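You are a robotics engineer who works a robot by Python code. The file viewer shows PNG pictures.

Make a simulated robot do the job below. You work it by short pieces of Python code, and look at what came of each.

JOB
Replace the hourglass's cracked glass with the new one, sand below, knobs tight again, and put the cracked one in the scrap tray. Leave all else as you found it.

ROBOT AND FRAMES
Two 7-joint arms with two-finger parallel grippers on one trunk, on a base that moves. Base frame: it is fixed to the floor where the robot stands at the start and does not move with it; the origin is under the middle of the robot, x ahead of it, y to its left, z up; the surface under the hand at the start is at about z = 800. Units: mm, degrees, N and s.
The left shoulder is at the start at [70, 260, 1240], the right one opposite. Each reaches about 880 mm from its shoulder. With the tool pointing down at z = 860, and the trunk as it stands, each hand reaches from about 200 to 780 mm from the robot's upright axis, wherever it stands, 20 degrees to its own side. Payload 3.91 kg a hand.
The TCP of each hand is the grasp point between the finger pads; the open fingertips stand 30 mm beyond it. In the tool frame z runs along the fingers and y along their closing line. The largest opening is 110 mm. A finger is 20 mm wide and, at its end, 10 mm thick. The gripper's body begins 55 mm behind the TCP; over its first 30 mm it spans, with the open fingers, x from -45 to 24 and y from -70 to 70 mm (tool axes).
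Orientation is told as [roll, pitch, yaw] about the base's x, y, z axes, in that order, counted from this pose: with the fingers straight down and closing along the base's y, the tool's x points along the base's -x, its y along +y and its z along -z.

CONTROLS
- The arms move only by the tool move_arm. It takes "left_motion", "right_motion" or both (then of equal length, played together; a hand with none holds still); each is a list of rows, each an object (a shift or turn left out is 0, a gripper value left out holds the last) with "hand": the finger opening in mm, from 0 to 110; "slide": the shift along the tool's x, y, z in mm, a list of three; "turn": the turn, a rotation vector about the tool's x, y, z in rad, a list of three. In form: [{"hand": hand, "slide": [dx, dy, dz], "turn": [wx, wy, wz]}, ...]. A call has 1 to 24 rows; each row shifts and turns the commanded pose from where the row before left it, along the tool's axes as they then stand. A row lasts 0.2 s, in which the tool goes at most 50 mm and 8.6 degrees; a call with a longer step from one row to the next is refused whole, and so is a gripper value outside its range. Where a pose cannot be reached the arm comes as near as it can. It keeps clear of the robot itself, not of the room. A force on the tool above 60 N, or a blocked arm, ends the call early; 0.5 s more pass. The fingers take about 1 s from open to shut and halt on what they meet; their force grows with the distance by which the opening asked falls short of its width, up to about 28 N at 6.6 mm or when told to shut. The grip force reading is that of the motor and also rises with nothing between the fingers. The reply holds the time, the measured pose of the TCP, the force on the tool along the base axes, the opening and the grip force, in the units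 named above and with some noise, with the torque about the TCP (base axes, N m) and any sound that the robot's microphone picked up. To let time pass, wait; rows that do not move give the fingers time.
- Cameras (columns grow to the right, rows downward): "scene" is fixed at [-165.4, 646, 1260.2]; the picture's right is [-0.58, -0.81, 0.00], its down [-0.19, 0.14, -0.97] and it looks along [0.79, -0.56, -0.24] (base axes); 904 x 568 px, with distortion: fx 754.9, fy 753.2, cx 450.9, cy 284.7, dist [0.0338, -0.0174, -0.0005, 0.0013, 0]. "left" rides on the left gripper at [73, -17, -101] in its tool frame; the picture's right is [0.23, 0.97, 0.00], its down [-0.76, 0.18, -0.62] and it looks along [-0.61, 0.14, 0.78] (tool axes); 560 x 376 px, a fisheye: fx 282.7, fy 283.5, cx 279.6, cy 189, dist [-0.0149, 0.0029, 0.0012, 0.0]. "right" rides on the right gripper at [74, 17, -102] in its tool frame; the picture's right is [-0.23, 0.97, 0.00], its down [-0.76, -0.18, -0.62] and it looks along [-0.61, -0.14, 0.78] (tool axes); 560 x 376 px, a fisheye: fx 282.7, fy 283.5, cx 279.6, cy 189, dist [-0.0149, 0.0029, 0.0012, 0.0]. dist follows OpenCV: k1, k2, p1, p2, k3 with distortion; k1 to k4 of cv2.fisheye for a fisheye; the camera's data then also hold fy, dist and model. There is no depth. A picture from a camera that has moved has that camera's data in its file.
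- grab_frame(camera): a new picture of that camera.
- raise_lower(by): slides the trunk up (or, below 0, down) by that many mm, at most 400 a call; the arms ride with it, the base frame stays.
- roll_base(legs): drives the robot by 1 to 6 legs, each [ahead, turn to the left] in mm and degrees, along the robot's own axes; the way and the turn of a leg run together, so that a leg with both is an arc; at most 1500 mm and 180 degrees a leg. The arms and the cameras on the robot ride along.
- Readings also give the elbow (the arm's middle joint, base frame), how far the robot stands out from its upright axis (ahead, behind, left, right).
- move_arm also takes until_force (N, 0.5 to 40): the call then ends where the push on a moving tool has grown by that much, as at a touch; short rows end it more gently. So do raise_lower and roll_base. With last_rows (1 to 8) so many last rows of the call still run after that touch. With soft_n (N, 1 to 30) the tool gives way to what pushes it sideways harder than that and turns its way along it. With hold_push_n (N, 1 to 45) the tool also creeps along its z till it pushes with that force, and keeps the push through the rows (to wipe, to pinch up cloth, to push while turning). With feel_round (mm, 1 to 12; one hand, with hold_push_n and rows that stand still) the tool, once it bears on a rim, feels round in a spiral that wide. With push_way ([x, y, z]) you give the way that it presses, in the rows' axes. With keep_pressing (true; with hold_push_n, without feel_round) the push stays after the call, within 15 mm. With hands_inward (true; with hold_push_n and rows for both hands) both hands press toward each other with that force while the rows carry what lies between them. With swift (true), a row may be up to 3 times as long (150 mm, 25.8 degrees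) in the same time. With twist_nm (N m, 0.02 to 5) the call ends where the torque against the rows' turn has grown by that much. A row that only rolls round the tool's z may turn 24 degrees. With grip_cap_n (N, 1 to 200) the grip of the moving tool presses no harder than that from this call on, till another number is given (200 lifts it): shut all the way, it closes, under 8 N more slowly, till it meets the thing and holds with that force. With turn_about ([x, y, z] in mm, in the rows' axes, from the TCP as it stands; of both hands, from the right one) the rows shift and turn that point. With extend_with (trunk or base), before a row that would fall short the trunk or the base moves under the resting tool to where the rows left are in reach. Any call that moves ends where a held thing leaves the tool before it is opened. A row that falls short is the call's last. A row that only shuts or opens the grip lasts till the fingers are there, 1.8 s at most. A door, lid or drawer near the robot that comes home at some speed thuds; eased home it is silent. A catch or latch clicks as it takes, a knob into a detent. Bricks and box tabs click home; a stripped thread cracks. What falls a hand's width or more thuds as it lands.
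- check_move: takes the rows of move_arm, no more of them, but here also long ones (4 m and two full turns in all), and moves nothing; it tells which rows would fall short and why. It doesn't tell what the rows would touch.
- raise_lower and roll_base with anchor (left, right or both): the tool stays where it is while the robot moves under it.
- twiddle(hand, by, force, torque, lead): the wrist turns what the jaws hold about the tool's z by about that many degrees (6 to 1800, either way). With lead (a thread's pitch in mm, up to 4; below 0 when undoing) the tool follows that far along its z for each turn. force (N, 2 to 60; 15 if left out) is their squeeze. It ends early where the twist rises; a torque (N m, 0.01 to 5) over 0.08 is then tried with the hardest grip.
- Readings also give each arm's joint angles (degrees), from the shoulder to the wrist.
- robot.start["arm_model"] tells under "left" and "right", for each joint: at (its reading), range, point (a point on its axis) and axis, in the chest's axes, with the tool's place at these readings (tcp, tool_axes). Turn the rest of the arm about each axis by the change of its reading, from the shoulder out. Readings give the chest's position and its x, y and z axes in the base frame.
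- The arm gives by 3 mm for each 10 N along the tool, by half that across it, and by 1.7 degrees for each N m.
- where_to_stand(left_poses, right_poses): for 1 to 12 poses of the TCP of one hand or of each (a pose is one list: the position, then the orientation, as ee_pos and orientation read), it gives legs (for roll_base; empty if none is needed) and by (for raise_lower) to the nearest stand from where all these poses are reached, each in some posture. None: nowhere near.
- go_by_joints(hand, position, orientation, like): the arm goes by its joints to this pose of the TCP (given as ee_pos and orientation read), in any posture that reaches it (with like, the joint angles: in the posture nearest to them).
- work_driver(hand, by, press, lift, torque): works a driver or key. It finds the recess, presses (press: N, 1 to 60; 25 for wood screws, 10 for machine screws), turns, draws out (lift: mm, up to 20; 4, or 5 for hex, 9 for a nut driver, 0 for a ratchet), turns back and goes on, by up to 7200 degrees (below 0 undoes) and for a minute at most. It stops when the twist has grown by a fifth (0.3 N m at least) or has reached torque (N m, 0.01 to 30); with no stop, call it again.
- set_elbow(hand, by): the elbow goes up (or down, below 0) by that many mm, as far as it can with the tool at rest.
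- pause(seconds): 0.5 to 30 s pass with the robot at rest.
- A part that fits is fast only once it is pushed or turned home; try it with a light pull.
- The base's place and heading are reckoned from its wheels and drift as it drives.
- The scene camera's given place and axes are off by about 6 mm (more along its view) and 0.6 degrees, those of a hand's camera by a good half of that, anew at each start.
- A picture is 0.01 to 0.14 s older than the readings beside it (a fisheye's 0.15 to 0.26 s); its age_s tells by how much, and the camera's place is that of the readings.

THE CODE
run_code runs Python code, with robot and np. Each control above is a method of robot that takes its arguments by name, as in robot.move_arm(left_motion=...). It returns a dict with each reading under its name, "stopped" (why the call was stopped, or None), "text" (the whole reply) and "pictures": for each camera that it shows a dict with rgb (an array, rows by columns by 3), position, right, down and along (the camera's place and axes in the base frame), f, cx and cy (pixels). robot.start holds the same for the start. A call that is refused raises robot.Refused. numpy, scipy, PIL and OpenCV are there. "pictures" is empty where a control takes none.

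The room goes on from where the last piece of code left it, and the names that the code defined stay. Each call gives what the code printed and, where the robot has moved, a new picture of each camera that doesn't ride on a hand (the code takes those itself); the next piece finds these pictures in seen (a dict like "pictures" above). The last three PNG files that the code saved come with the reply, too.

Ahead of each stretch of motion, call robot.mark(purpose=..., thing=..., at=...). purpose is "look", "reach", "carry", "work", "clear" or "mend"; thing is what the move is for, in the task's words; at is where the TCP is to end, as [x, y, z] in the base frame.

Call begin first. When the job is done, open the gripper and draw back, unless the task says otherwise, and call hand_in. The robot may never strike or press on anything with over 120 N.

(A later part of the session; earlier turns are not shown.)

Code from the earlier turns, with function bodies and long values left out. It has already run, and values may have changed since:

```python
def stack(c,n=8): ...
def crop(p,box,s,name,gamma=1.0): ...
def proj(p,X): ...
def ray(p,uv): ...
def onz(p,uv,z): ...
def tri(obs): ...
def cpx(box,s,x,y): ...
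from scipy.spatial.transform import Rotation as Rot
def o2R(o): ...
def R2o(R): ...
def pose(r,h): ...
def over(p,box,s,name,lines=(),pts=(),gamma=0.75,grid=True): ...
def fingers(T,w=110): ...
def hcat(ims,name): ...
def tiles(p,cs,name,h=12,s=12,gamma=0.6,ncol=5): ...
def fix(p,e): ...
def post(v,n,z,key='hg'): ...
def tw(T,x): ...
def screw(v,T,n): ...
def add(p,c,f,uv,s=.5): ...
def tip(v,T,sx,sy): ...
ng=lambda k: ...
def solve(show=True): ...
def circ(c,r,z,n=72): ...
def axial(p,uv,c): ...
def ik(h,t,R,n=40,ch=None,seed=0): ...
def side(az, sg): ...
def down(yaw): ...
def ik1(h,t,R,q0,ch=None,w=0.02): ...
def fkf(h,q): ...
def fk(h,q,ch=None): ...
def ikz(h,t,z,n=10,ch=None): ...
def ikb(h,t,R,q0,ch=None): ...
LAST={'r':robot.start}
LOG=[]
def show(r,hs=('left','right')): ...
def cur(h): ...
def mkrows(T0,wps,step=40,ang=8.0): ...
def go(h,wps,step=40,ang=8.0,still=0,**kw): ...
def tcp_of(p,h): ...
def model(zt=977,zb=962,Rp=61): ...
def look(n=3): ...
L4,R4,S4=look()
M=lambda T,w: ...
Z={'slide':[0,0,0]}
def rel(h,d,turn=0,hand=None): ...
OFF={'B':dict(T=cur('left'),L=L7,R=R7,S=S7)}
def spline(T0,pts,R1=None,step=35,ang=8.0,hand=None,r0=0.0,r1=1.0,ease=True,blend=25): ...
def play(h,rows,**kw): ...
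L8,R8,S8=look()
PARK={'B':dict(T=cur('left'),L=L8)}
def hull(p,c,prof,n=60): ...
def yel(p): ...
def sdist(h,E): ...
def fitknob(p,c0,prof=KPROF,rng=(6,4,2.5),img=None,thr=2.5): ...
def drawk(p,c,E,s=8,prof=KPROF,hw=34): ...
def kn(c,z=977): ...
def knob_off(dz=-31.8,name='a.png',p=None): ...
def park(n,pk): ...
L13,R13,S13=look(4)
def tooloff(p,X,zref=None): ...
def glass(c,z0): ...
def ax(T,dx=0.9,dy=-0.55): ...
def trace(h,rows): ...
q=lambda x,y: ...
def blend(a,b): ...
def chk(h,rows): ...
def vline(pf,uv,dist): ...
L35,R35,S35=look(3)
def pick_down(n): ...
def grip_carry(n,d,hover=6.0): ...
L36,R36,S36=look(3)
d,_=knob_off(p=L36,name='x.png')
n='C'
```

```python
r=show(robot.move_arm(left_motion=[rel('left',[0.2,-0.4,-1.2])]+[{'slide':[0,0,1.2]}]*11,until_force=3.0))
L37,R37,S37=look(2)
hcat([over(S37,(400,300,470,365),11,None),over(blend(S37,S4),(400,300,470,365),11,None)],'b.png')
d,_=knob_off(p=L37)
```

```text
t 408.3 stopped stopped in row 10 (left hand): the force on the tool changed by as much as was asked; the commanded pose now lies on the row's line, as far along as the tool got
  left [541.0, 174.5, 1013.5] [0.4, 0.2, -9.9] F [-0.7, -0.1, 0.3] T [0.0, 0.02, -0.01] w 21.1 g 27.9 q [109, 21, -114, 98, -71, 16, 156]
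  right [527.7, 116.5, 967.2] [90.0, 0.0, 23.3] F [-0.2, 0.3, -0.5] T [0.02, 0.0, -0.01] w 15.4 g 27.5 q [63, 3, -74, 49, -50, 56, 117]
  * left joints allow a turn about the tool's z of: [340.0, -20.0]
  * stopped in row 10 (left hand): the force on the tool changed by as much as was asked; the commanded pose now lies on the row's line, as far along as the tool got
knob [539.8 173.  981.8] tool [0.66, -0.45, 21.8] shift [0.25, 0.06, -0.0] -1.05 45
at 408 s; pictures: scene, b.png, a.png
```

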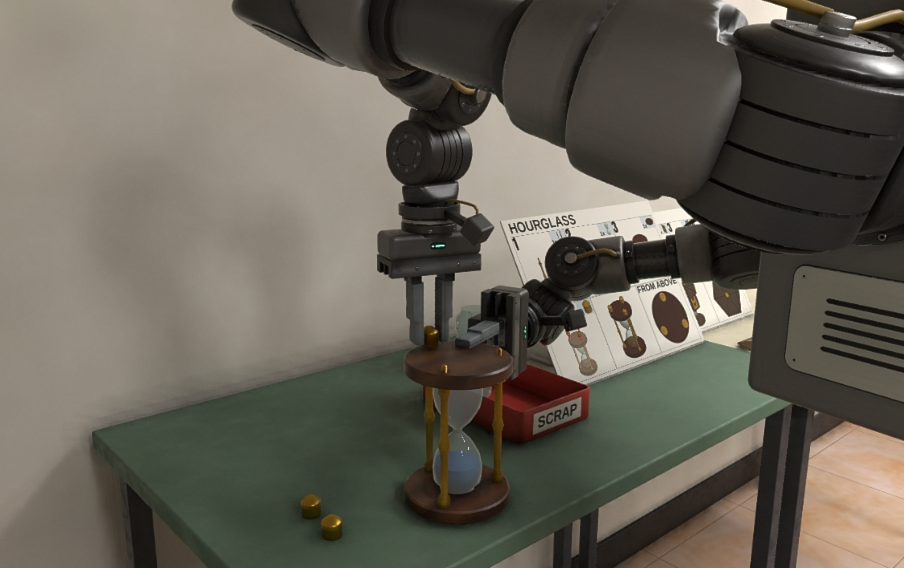

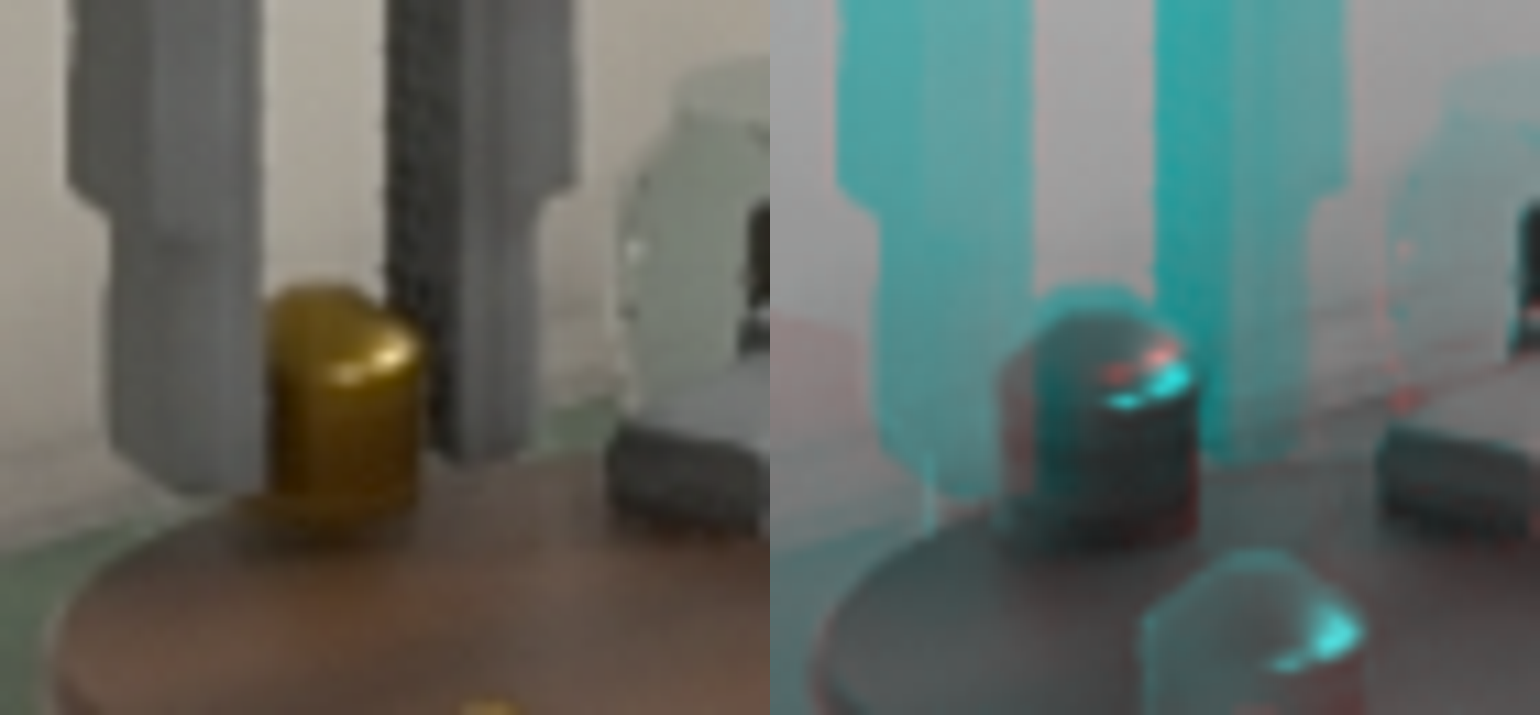

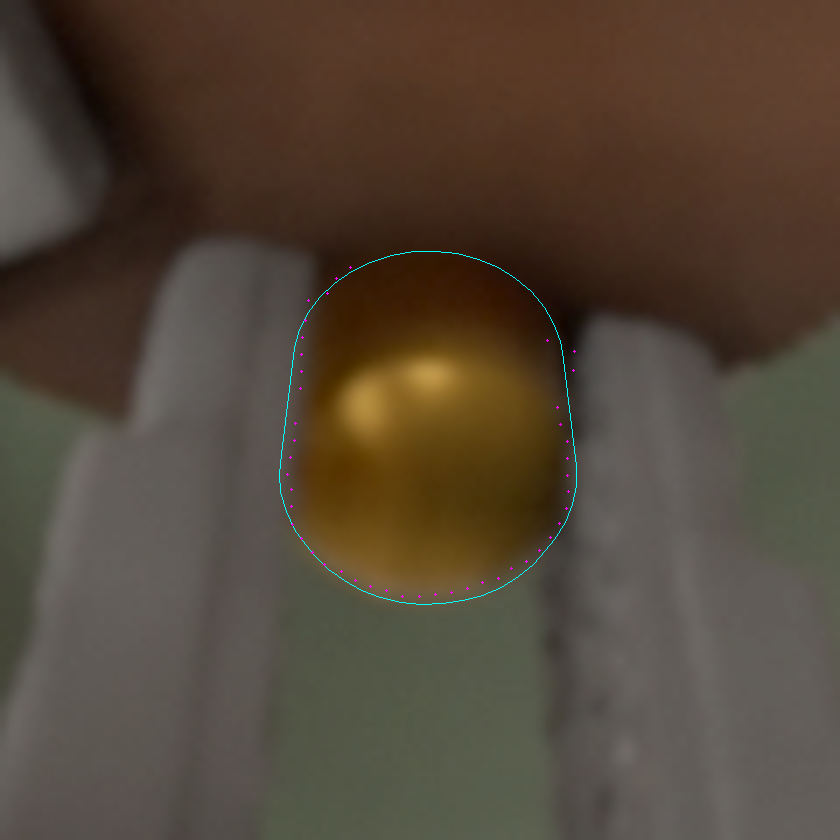

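```python
robot.mark(purpose='work',thing='knob',at=(cur('left')[0]-[0,0,3]).tolist())
r=show(robot.twiddle(hand='left',by=1440,force=15,lead=1.0,torque=0.15))
L38,R38,S38=look(2)
hcat([over(S38,(400,300,470,365),11,None),over(blend(S38,S4),(400,300,470,365),11,None)],'b.png')
hcat([over(R38,(300,110,420,220),6,None),over(blend(R38,R8),(300,110,420,220),6,None)],'c.png')
```

```text
t 481.6 stopped the twist at the wrist rose to the torque asked for
  left [541.5, 176.1, 1009.9] [0.1, 0.0, -158.8] F [-0.5, -0.6, 1.8] T [0.02, 0.01, 0.01] w 34.2 g 0.1 q [101, 23, -100, 95, -84, 9, 3]
  right [527.7, 116.6, 967.2] [90.0, 0.0, 23.3] F [0.0, 0.3, 0.4] T [0.06, 0.06, 0.0] w 15.4 g 27.9 q [63, 3, -74, 49, -50, 56, 117]
  * fingers rolled: 1081.0
  * strokes: 9
  * stopped: the twist at the wrist rose to the torque asked for
at 482 s; pictures: scene, b.png, c.png
```

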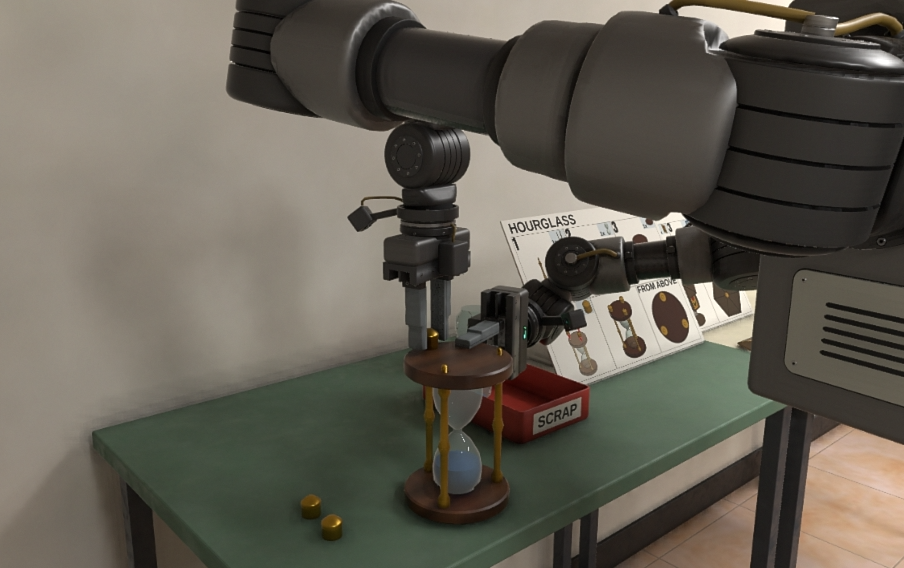

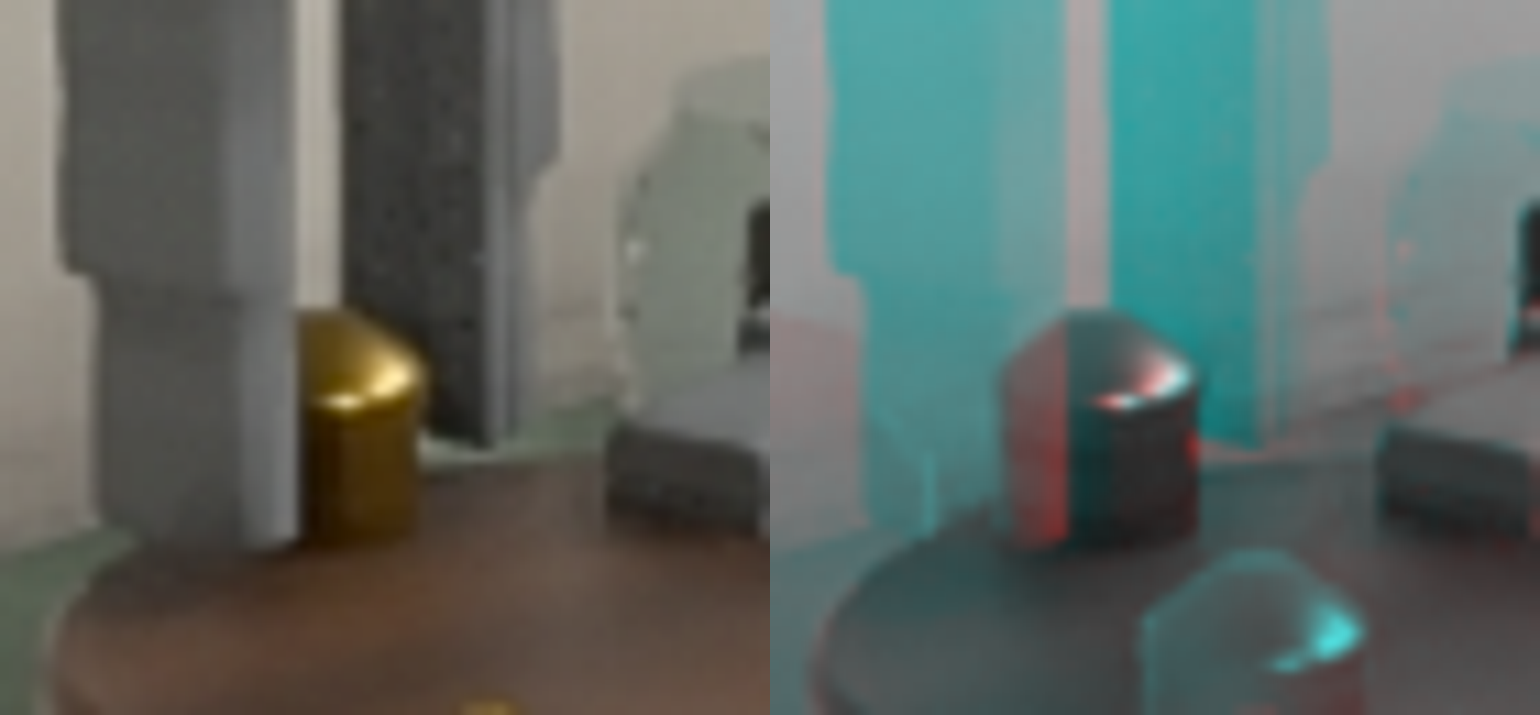

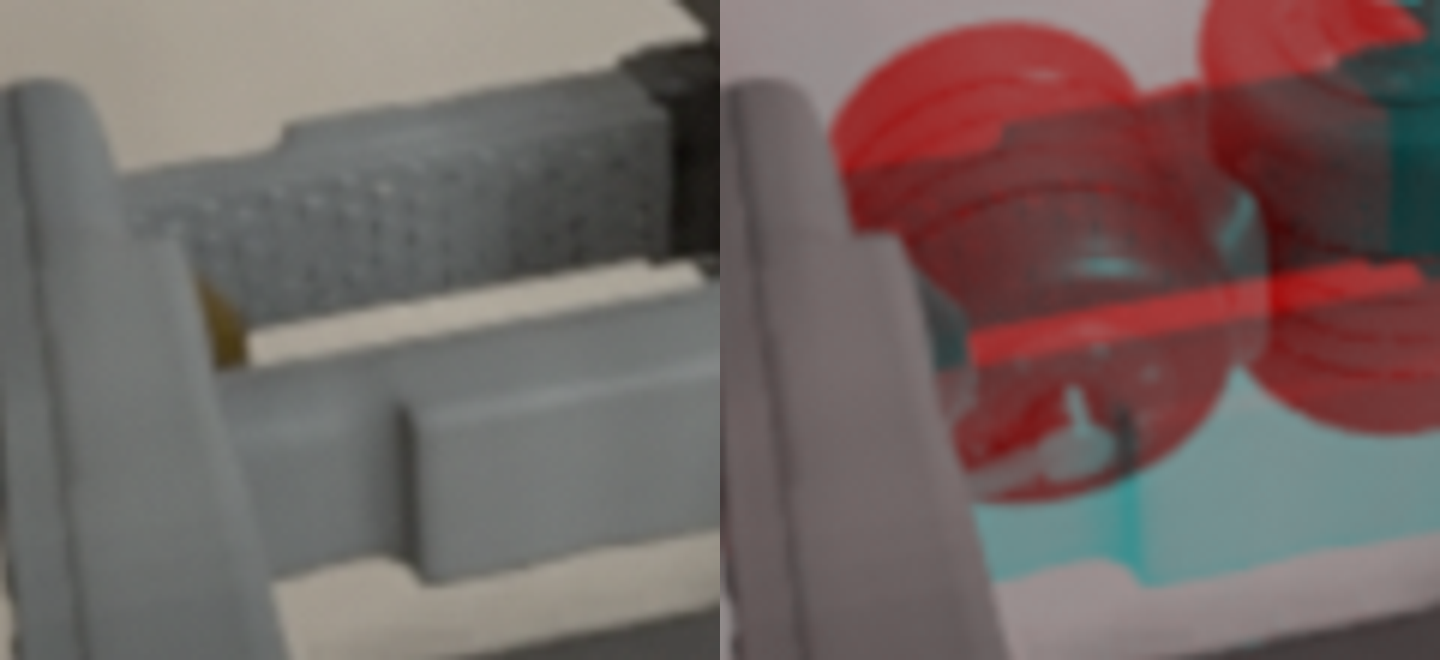

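```python
r=show(robot.twiddle(hand='left',by=60,force=28,lead=1.0,torque=0.28))
L39,R39,S39=look(2)
hcat([over(S39,(400,300,470,365),11,None),over(blend(S39,S4),(400,300,470,365),11,None)],'b.png')
```

```text
t 489.6 stopped None
  left [542.3, 174.5, 1009.4] [0.3, -0.1, 141.2] F [-0.4, -0.7, 0.6] T [0.01, 0.01, -0.01] w 33.5 g 0.1 q [100, 23, -100, 95, -84, 9, -57]
  right [527.7, 116.6, 967.1] [90.0, 0.1, 23.3] F [-0.4, 0.2, 1.0] T [-0.02, 0.07, 0.03] w 15.4 g 28.1 q [63, 3, -74, 49, -50, 56, 117]
  * fingers rolled: 60.0
  * strokes: 1
at 490 s; pictures: scene, b.png
```

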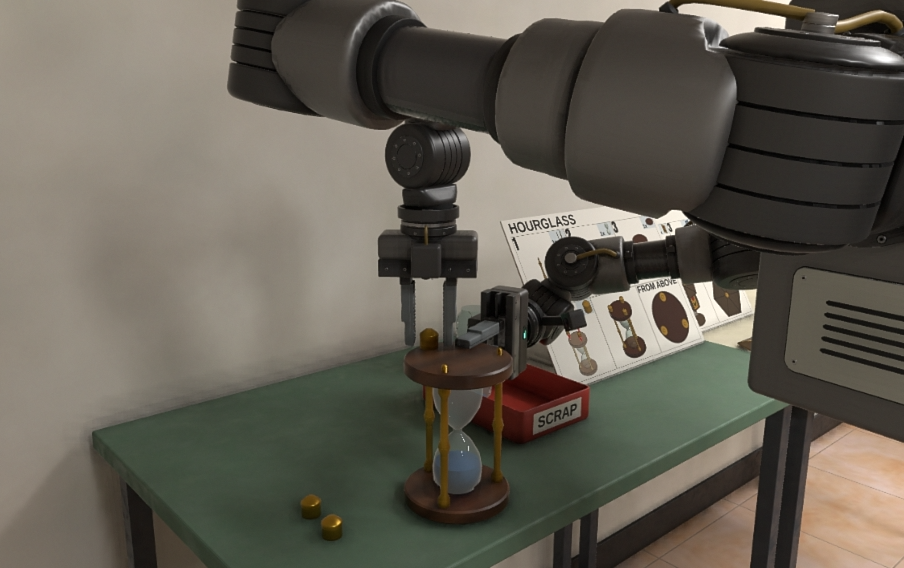

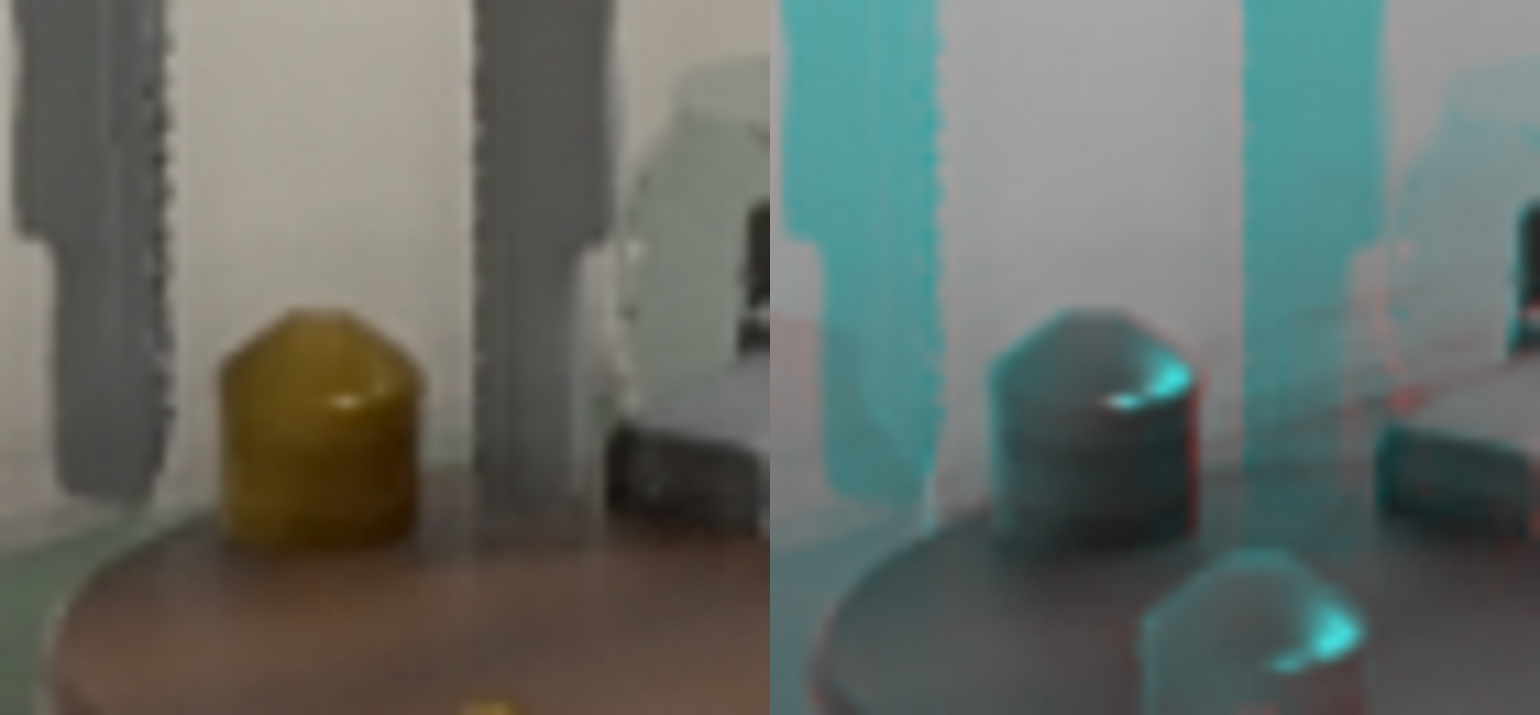

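```python
print(LOG[-1]['text']);print([k for l in LOG for k in l if 'sound' in k or 'heard' in k])
r=show(robot.move_arm(left_motion=[{'hand':0},Z,Z]))
La=stack('left',3);Ra_=stack('right',3)
r=show(robot.move_arm(left_motion=[{'turn':[0,0,float(np.radians(2.5))]}]*8,twist_nm=0.2))
Lb=stack('left',3);Rb_=stack('right',3)
hcat([over(La,(245,125,315,205),9,None),over(Lb,(245,125,315,205),9,None)],'a.png')
```

```text
time: 489.6
left_ee_pos: [542.3, 174.5, 1009.4]
left_orientation: [0.3, -0.1, 141.2]
left_ft_force: [-0.4, -0.7, 0.6]
left_mean force: [0.19, -0.04, 0.26]
left_wrist_torque: [0.01, 0.01, -0.01]
left_width: 33.5
left_gripper_force: 0.1
left_joint angles: [100.5, 22.9, -99.7, 95.0, -83.5, 9.3, -56.9]
left_elbow: [424.0, 378.5, 1294.7]
right_ee_pos: [527.7, 116.6, 967.1]
right_orientation: [90.0, 0.1, 23.3]
right_ft_force: [-0.4, 0.2, 1.0]
right_mean force: [-0.75, 0.14, -0.04]
right_wrist_torque: [-0.02, 0.07, 0.03]
right_width: 15.4
right_gripper_force: 28.1
right_joint angles: [62.8, 2.7, -73.9, 48.9, -50.0, 56.4, 117.1]
right_elbow: [411.1, -250.5, 1070.8]
trunk travel left (down, up): [-745.0, 195.0]
robot x, y, heading: [1.5, 0.5, -0.0]
stands out: [666.0, 284.0, 448.0, 328.0]
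chest position: [0.1, 0.9, 1236.3]
chest axes: [[1.0, 0.0, -0.0002], [0.0, 1.0, -0.0001], [0.0002, 0.0001, 1.0]]
fingers rolled: 60.0
strokes: 1
[]
t 490.8 stopped None
  left [541.2, 175.8, 1010.4] [0.3, 0.0, 141.3] F [-0.3, 0.7, 0.1] T [0.0, 0.0, -0.01] w 21.5 g 27.6 q [100, 23, -100, 95, -84, 9, -57]
  right [527.7, 116.6, 967.1] [90.0, 0.1, 23.3] F [-0.2, -0.5, 0.3] T [0.02, 0.05, 0.05] w 15.4 g 28.2 q [63, 3, -74, 49, -50, 56, 117]
  * left joints allow a turn about the tool's z of: [120.0, -220.0]
t 491.9 stopped stopped in row 3 (left hand): the torque grew by the amount asked; the commanded pose is now the measured one
  left [541.4, 175.7, 1010.4] [0.2, -0.1, 137.7] F [0.2, -0.2, 0.0] T [0.02, -0.05, -0.16] w 21.5 g 27.7 q [102, 23, -102, 96, -82, 11, -60]
  right [527.7, 116.6, 967.1] [90.0, 0.1, 23.3] F [0.4, 0.1, 0.0] T [0.02, 0.02, 0.01] w 15.4 g 27.7 q [63, 3, -73, 50, -50, 56, 118]
  * left joints allow a turn about the tool's z of: [120.0, -230.0]
  * stopped in row 3 (left hand): the torque grew by the amount asked; the commanded pose is now the measured one
at 492 s; pictures: scene, a.png
```

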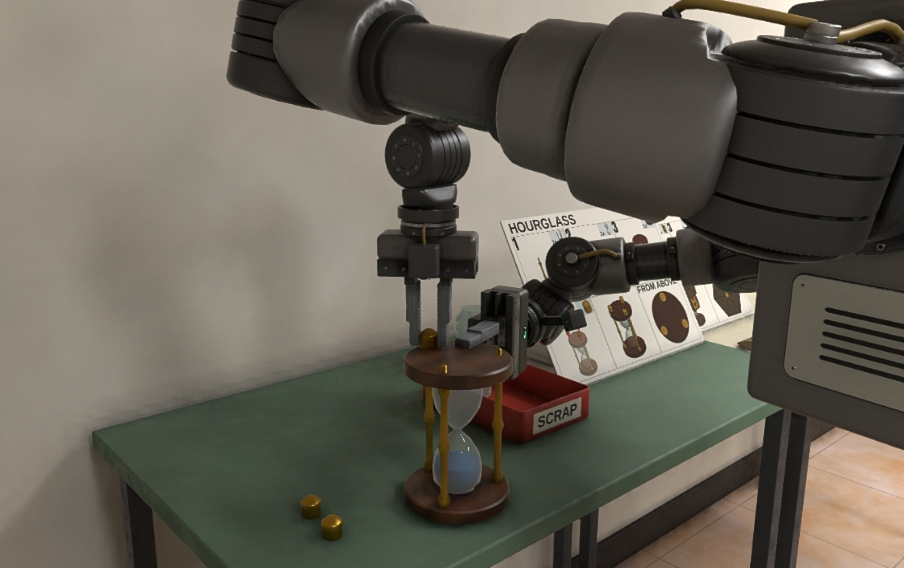

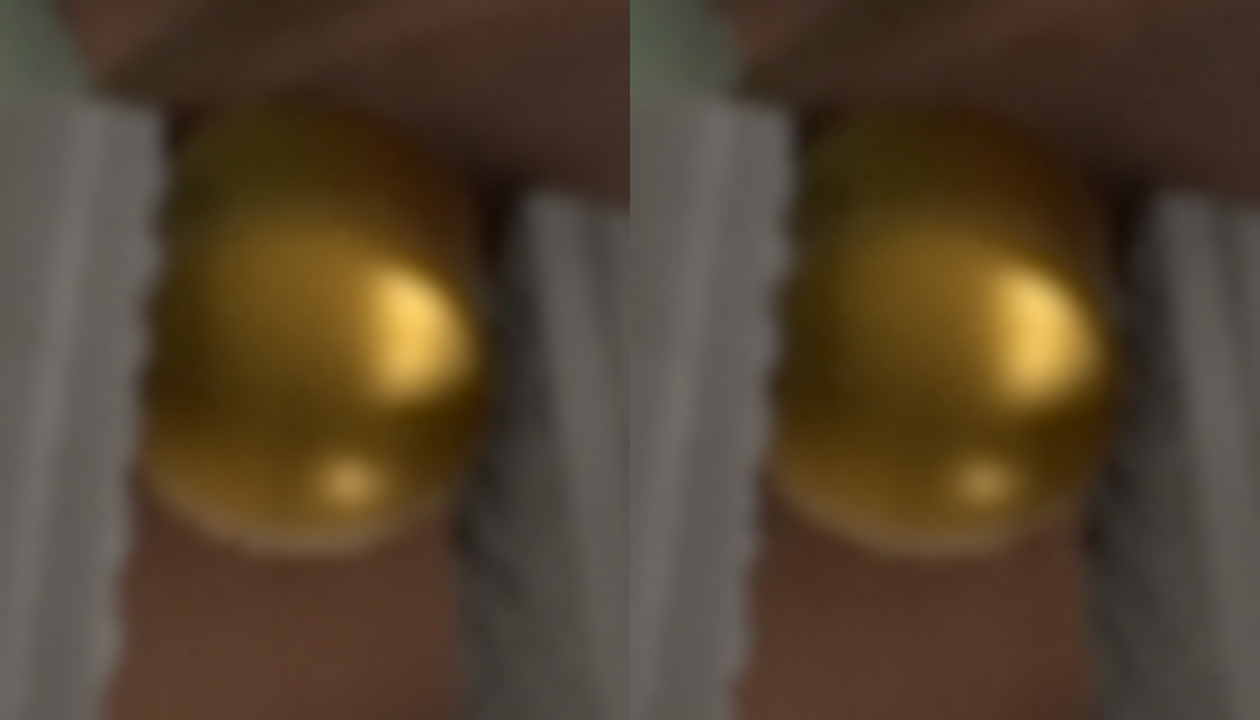

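```python
r=show(robot.move_arm(left_motion=[{'turn':[0,0,float(np.radians(2.0))]},Z,Z]),['left'])
def to_knob(n):
    t,R=cur('left');pk=PARK[n]['T'][0]
    robot.mark(purpose='clear',thing='knob',at=[t[0],t[1],1050])
    if LAST['r']['left_width']<29: LAST['r']=robot.move_arm(left_motion=[{'hand':32}])
    t,R=cur('left')
    robot.mark(purpose='reach',thing='knob',at=pk.tolist())
    y0=R2o(R)[2]%360;dy=270-y0
    Rm=R@Rot.from_rotvec([0,0,-np.radians(dy)]).as_matrix()
    rv=np.array([0,0,-np.radians(dy)])
    rows=spline((t,R),[[t[0],t[1],1058],[pk[0],pk[1],1058],[pk[0],pk[1],866]],rv,step=42,ang=8.4,r0=.14,r1=.85,blend=[20,50],hand=33)
    # level the tool in the last row
    Rr=R.copy()
    for w in rows:Rr=Rr@Rot.from_rotvec(w['turn']).as_matrix()
    rows.append({'slide':[0,0,0],'turn':Rot.from_matrix(Rr.T@down(-90)).as_rotvec().tolist()})
    trace('left',rows)
    return play('left',rows+[Z])
r=to_knob('A')
S40=stack('scene',3);R40=stack('right',3)
hcat([over(blend(S40,S8),(400,300,470,365),10,None),over(blend(R40,R8),(310,135,380,200),10,None)],'c.png')
d=pick_down('A')
```

```text
t 492.5 stopped None
  left [541.4, 175.6, 1010.4] [0.2, 0.0, 136.5] F [0.1, -0.1, 0.0] T [0.0, -0.04, 0.15] w 21.5 g 27.8 q [103, 23, -104, 96, -80, 12, -61]
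  * left joints allow a turn about the tool's z of: [120.0, -230.0]
[542, 176, 1017] 136; [542, 176, 1026] 136; [542, 176, 1037] 136; [541, 178, 1050] 142; [538, 190, 1058] 151; [534, 206, 1058] 159; [530, 224, 1058] 167; [526, 243, 1058] 175; [521, 263, 1058] -177; [516, 283, 1058] -168; [511, 304, 1052] -160; [508, 319, 1038] -152; [507, 325, 1017] -144; [506, 325, 996] -136; [506, 325, 975] -127; [506, 325, 956] -119; [506, 325, 937] -111; [506, 325, 921] -103; [506, 325, 906] -95; [506, 325, 893] -90; [506, 325, 882] -90; [506, 325, 873] -90; [506, 325, 866] -90; [506, 325, 866] -90; 24
t 498.6 stopped None
  left [506.8, 324.8, 866.6] [-0.4, -0.1, -90.0] F [0.0, -0.1, 0.9] T [0.01, 0.01, 0.02] w 32.5 g 0.1 q [92, 41, -118, 99, -64, -2, 57]
  right [527.6, 116.6, 967.2] [90.1, 0.1, 23.3] F [-1.8, -0.6, 0.7] T [0.08, 0.03, -0.02] w 15.4 g 28.1 q [63, 3, -74, 49, -50, 57, 117]
  * left joints allow a turn about the tool's z of: [230.0, -120.0]
knob [505.8 324.4 800.9] tool [0.4, 0.02, 55.2] shift [0.57, -0.5, 0.0] -0.27 58
t 500.3 stopped None
  left [506.0, 323.1, 831.4] [0.3, 0.0, -89.9] F [0.3, -0.2, 0.1] T [0.0, 0.02, -0.01] w 31.3 g 0.0 q [88, 40, -118, 96, -61, -5, 56]
  right [527.6, 116.6, 967.2] [90.1, 0.2, 23.3] F [-0.4, 1.5, -0.9] T [0.16, 0.06, -0.12] w 15.4 g 28.3 q [63, 3, -74, 49, -50, 57, 117]
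  * left joints allow a turn about the tool's z of: [230.0, -120.0]
knob [505.9 325.9 801.5] tool [2.63, -0.59, 20.0] shift [-0.04, 1.73, 0.0] -0.67 56
at 500 s; pictures: scene, c.png, a.png, b.png
```

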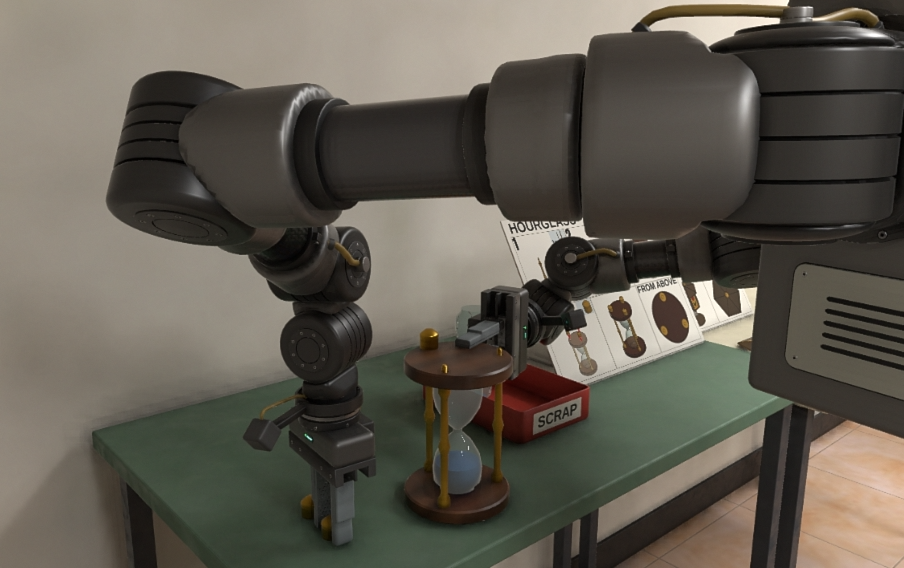

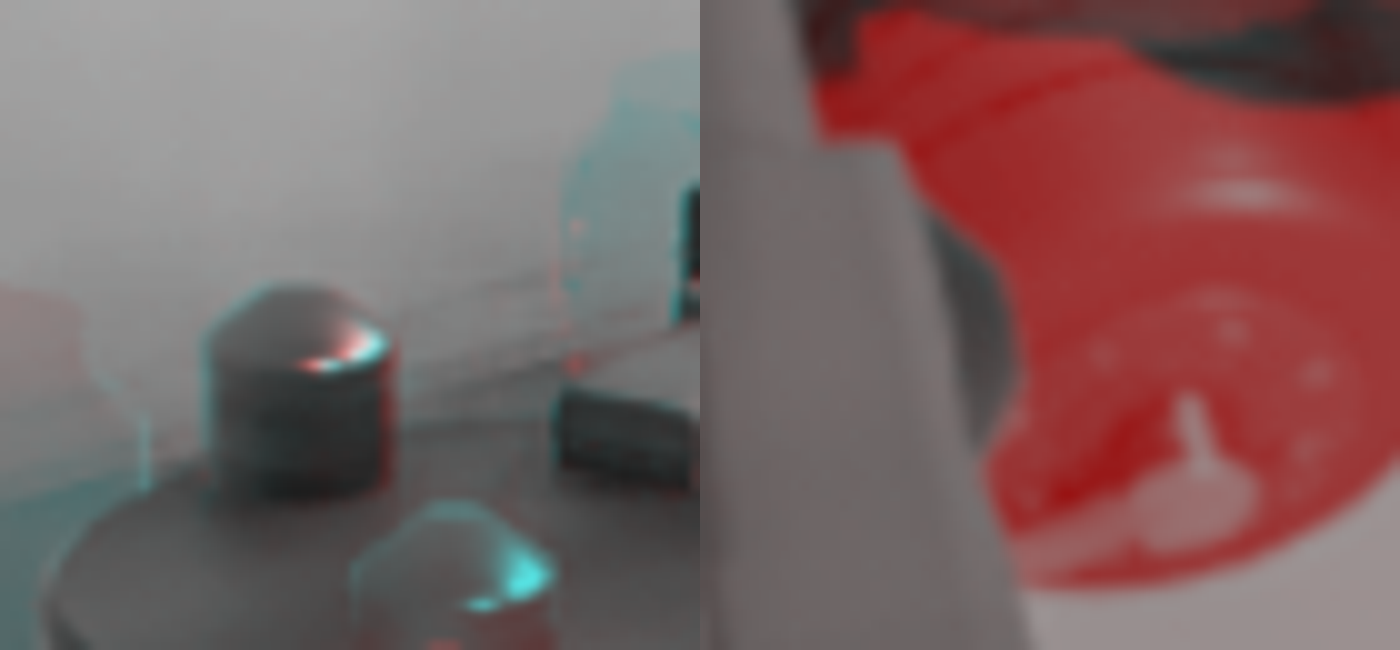

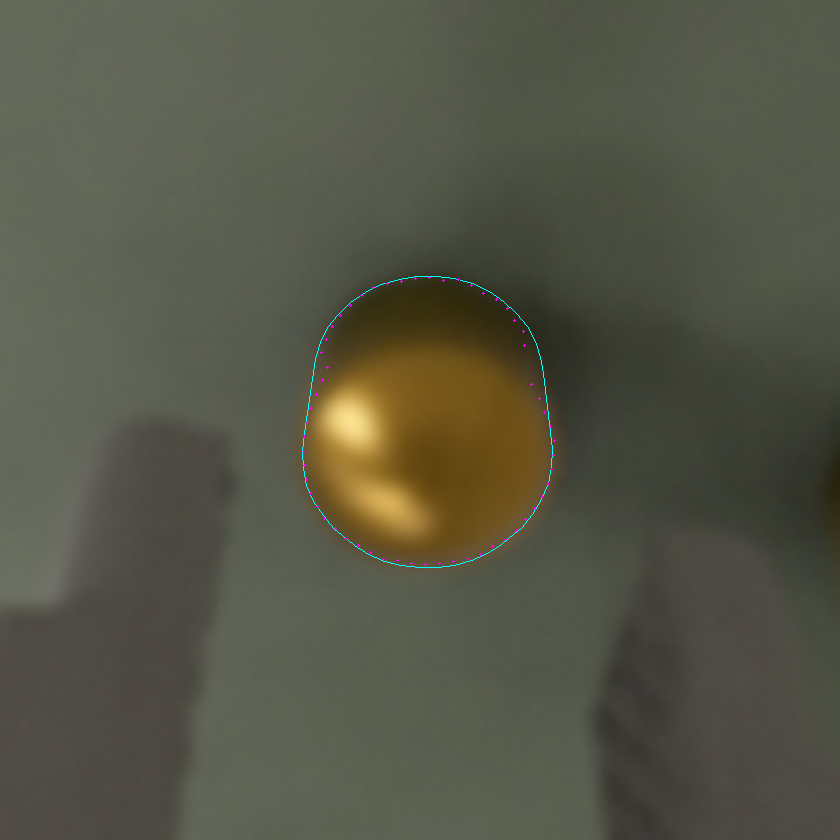

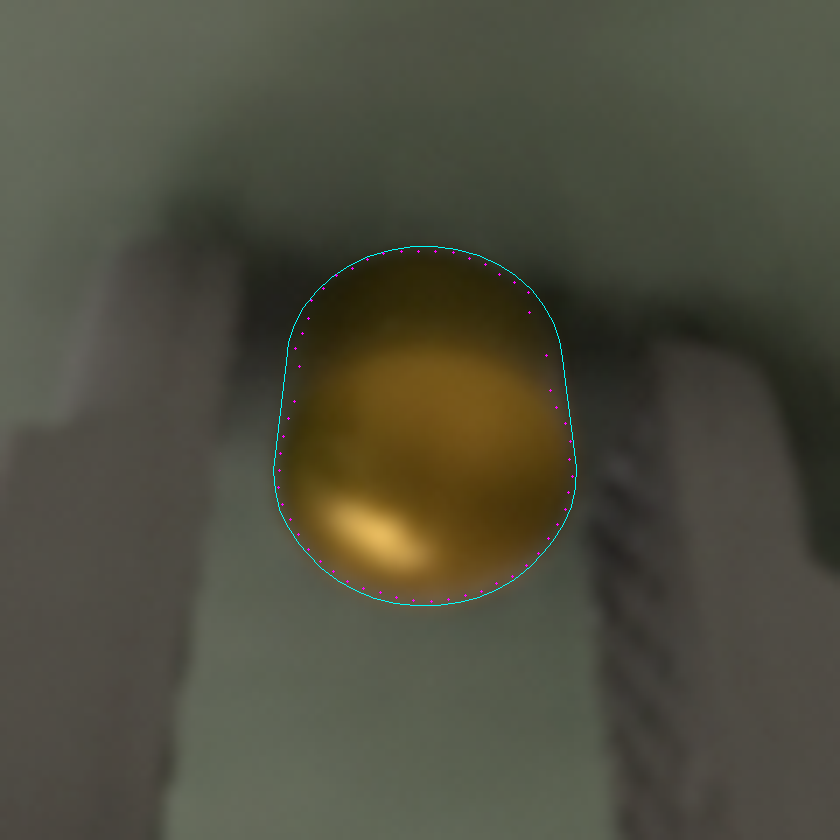

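```python
d[2]=0.5
n='A';r=grip_carry(n,d)
L41,R41,S41=look(3)
d,_=knob_off(p=L41,name='x.png')
hcat([over(S41,(415,325,480,385),11,None),over(blend(S41,OFF[n]['S']),(415,325,480,385),11,None)],'b.png')
hcat([over(R41,(265,20,345,95),10,None),over(blend(R41,OFF[n]['R']),(265,20,345,95),10,None)],'c.png')
print(OFF[n]['T'][0],R2o(OFF[n]['T'][1]))
```

```text
t 501.6 stopped None
  left [506.5, 325.2, 832.4] [0.3, 0.0, -89.9] F [-0.2, 0.1, 1.1] T [0.0, -0.01, 0.0] w 21.1 g 28.0 q [88, 40, -118, 96, -61, -5, 55]
  * left joints allow a turn about the tool's z of: [230.0, -120.0]
[506, 325, 843] -90; [506, 325, 859] -90; [506, 325, 880] -90; [506, 325, 904] -90; [506, 325, 932] -90; [506, 325, 963] -90; [506, 325, 995] -82; [506, 323, 1028] -74; [499, 305, 1052] -67; [488, 277, 1058] -59; [478, 251, 1058] -51; [469, 228, 1058] -44; [463, 211, 1050] -36; [462, 208, 1035] -30; [462, 208, 1024] -30; 15
t 505.3 stopped None
  left [462.8, 208.5, 1024.8] [0.1, 0.0, -29.7] F [-0.2, 0.0, -0.4] T [0.02, 0.0, -0.03] w 21.1 g 27.6 q [113, 30, -114, 119, -70, 11, 148]
  right [527.6, 116.5, 967.2] [90.1, 0.2, 23.4] F [-2.0, -0.8, 0.5] T [-0.03, -0.06, 0.06] w 15.4 g 28.2 q [63, 2, -75, 48, -50, 57, 117]
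  * left joints allow a turn about the tool's z of: [320.0, -20.0]
knob [461.4 208.2 994.3] tool [1.01, -0.65, 21.8] shift [-0.14, -0.03, -0.0] -0.26 55
[ 461.9  207.8 1017.7] [  0.4   0.6 -29.6]
at 505 s; pictures: scene, x.png, b.png, c.png
```

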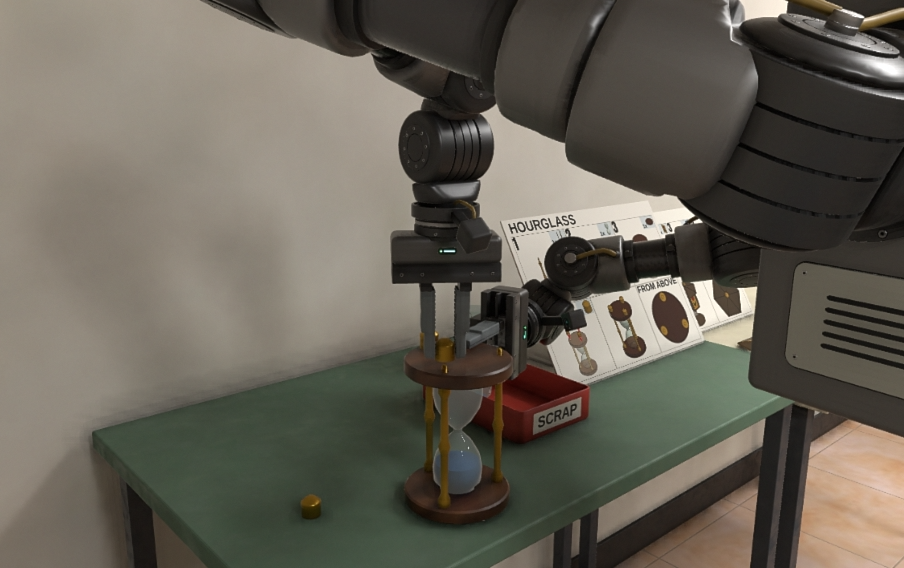

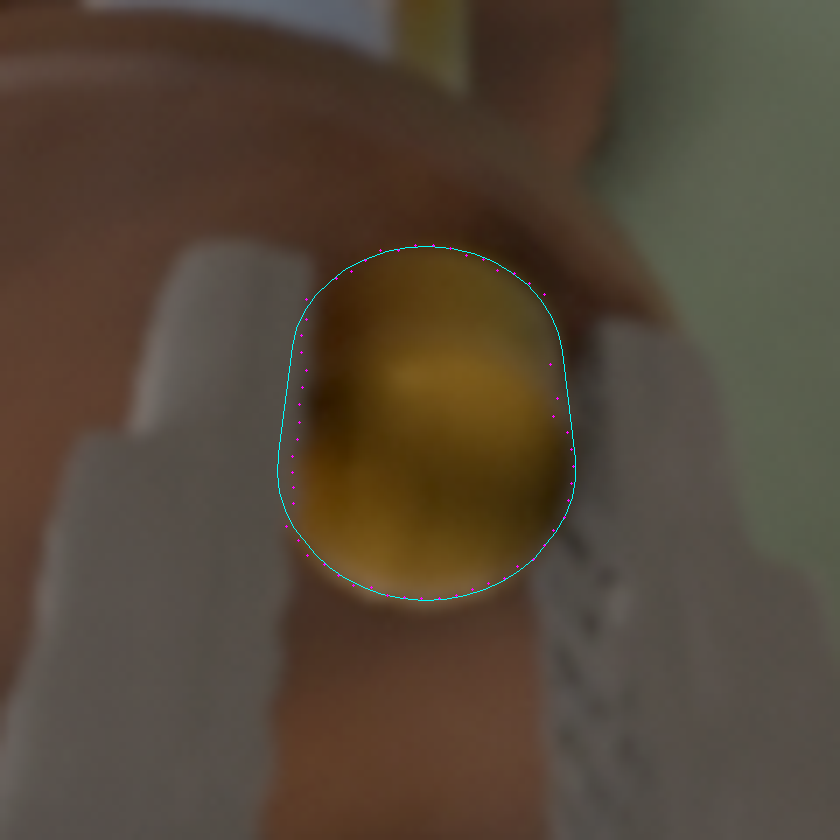

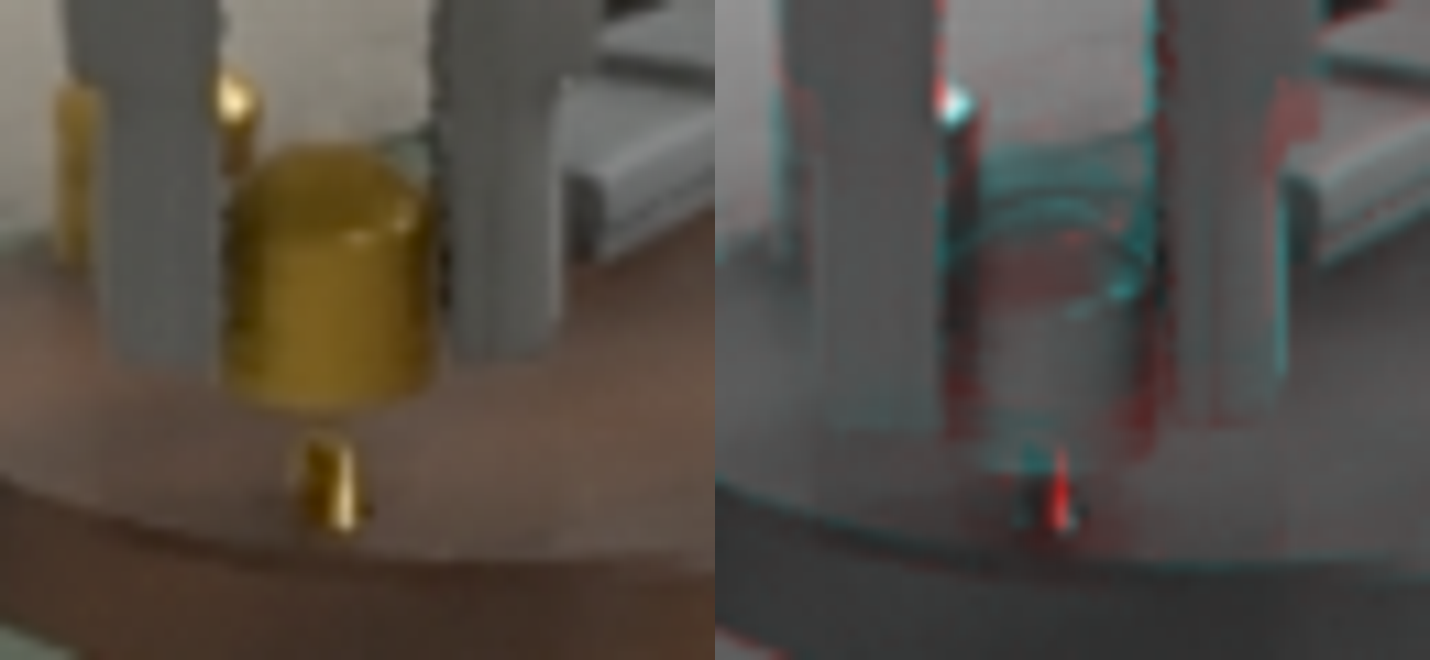

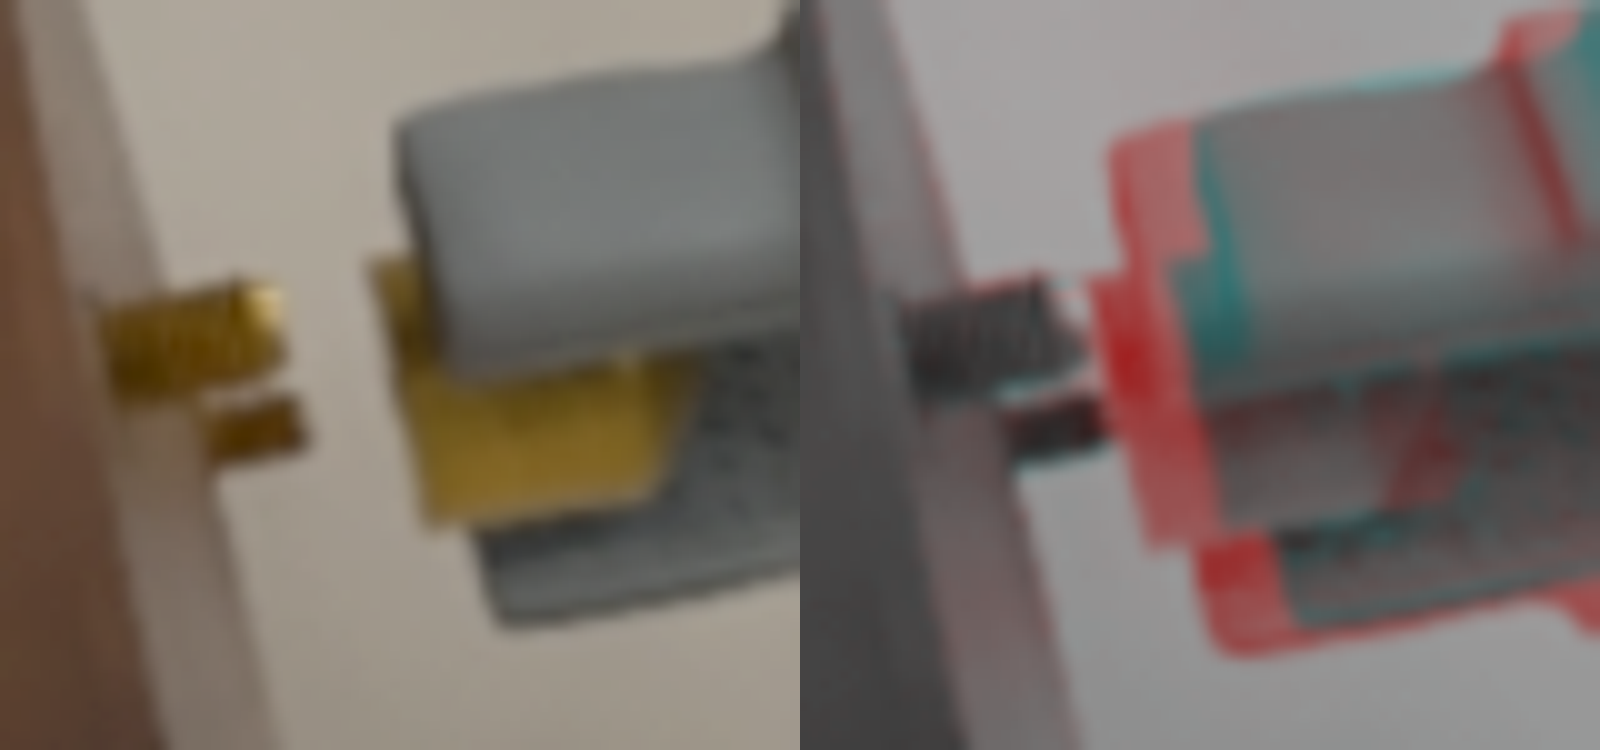

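```python
r=show(robot.move_arm(left_motion=[rel('left',[0.6,-0.4,-2.5])]+[{'slide':[0,0,1.3]}]*12,until_force=3.0))
L42,R42,S42=look(2)
hcat([over(S42,(415,325,480,385),10,None),over(R42,(265,20,345,95),10,None)],'b.png')
```

```text
t 507.2 stopped stopped in row 7 (left hand): the force on the tool changed by as much as was asked; the commanded pose now lies on the row's line, as far along as the tool got
  left [462.0, 207.7, 1014.1] [0.1, 0.0, -29.7] F [0.6, -0.3, -0.6] T [0.02, 0.0, 0.01] w 21.1 g 28.4 q [112, 29, -114, 119, -70, 10, 148]
  right [527.6, 116.5, 967.1] [90.1, 0.2, 23.4] F [-0.7, -0.9, 0.2] T [-0.1, -0.07, 0.24] w 15.4 g 28.5 q [63, 2, -75, 48, -50, 57, 117]
  * left joints allow a turn about the tool's z of: [320.0, -20.0]
  * stopped in row 7 (left hand): the force on the tool changed by as much as was asked; the commanded pose now lies on the row's line, as far along as the tool got
at 507 s; pictures: scene, b.png
```

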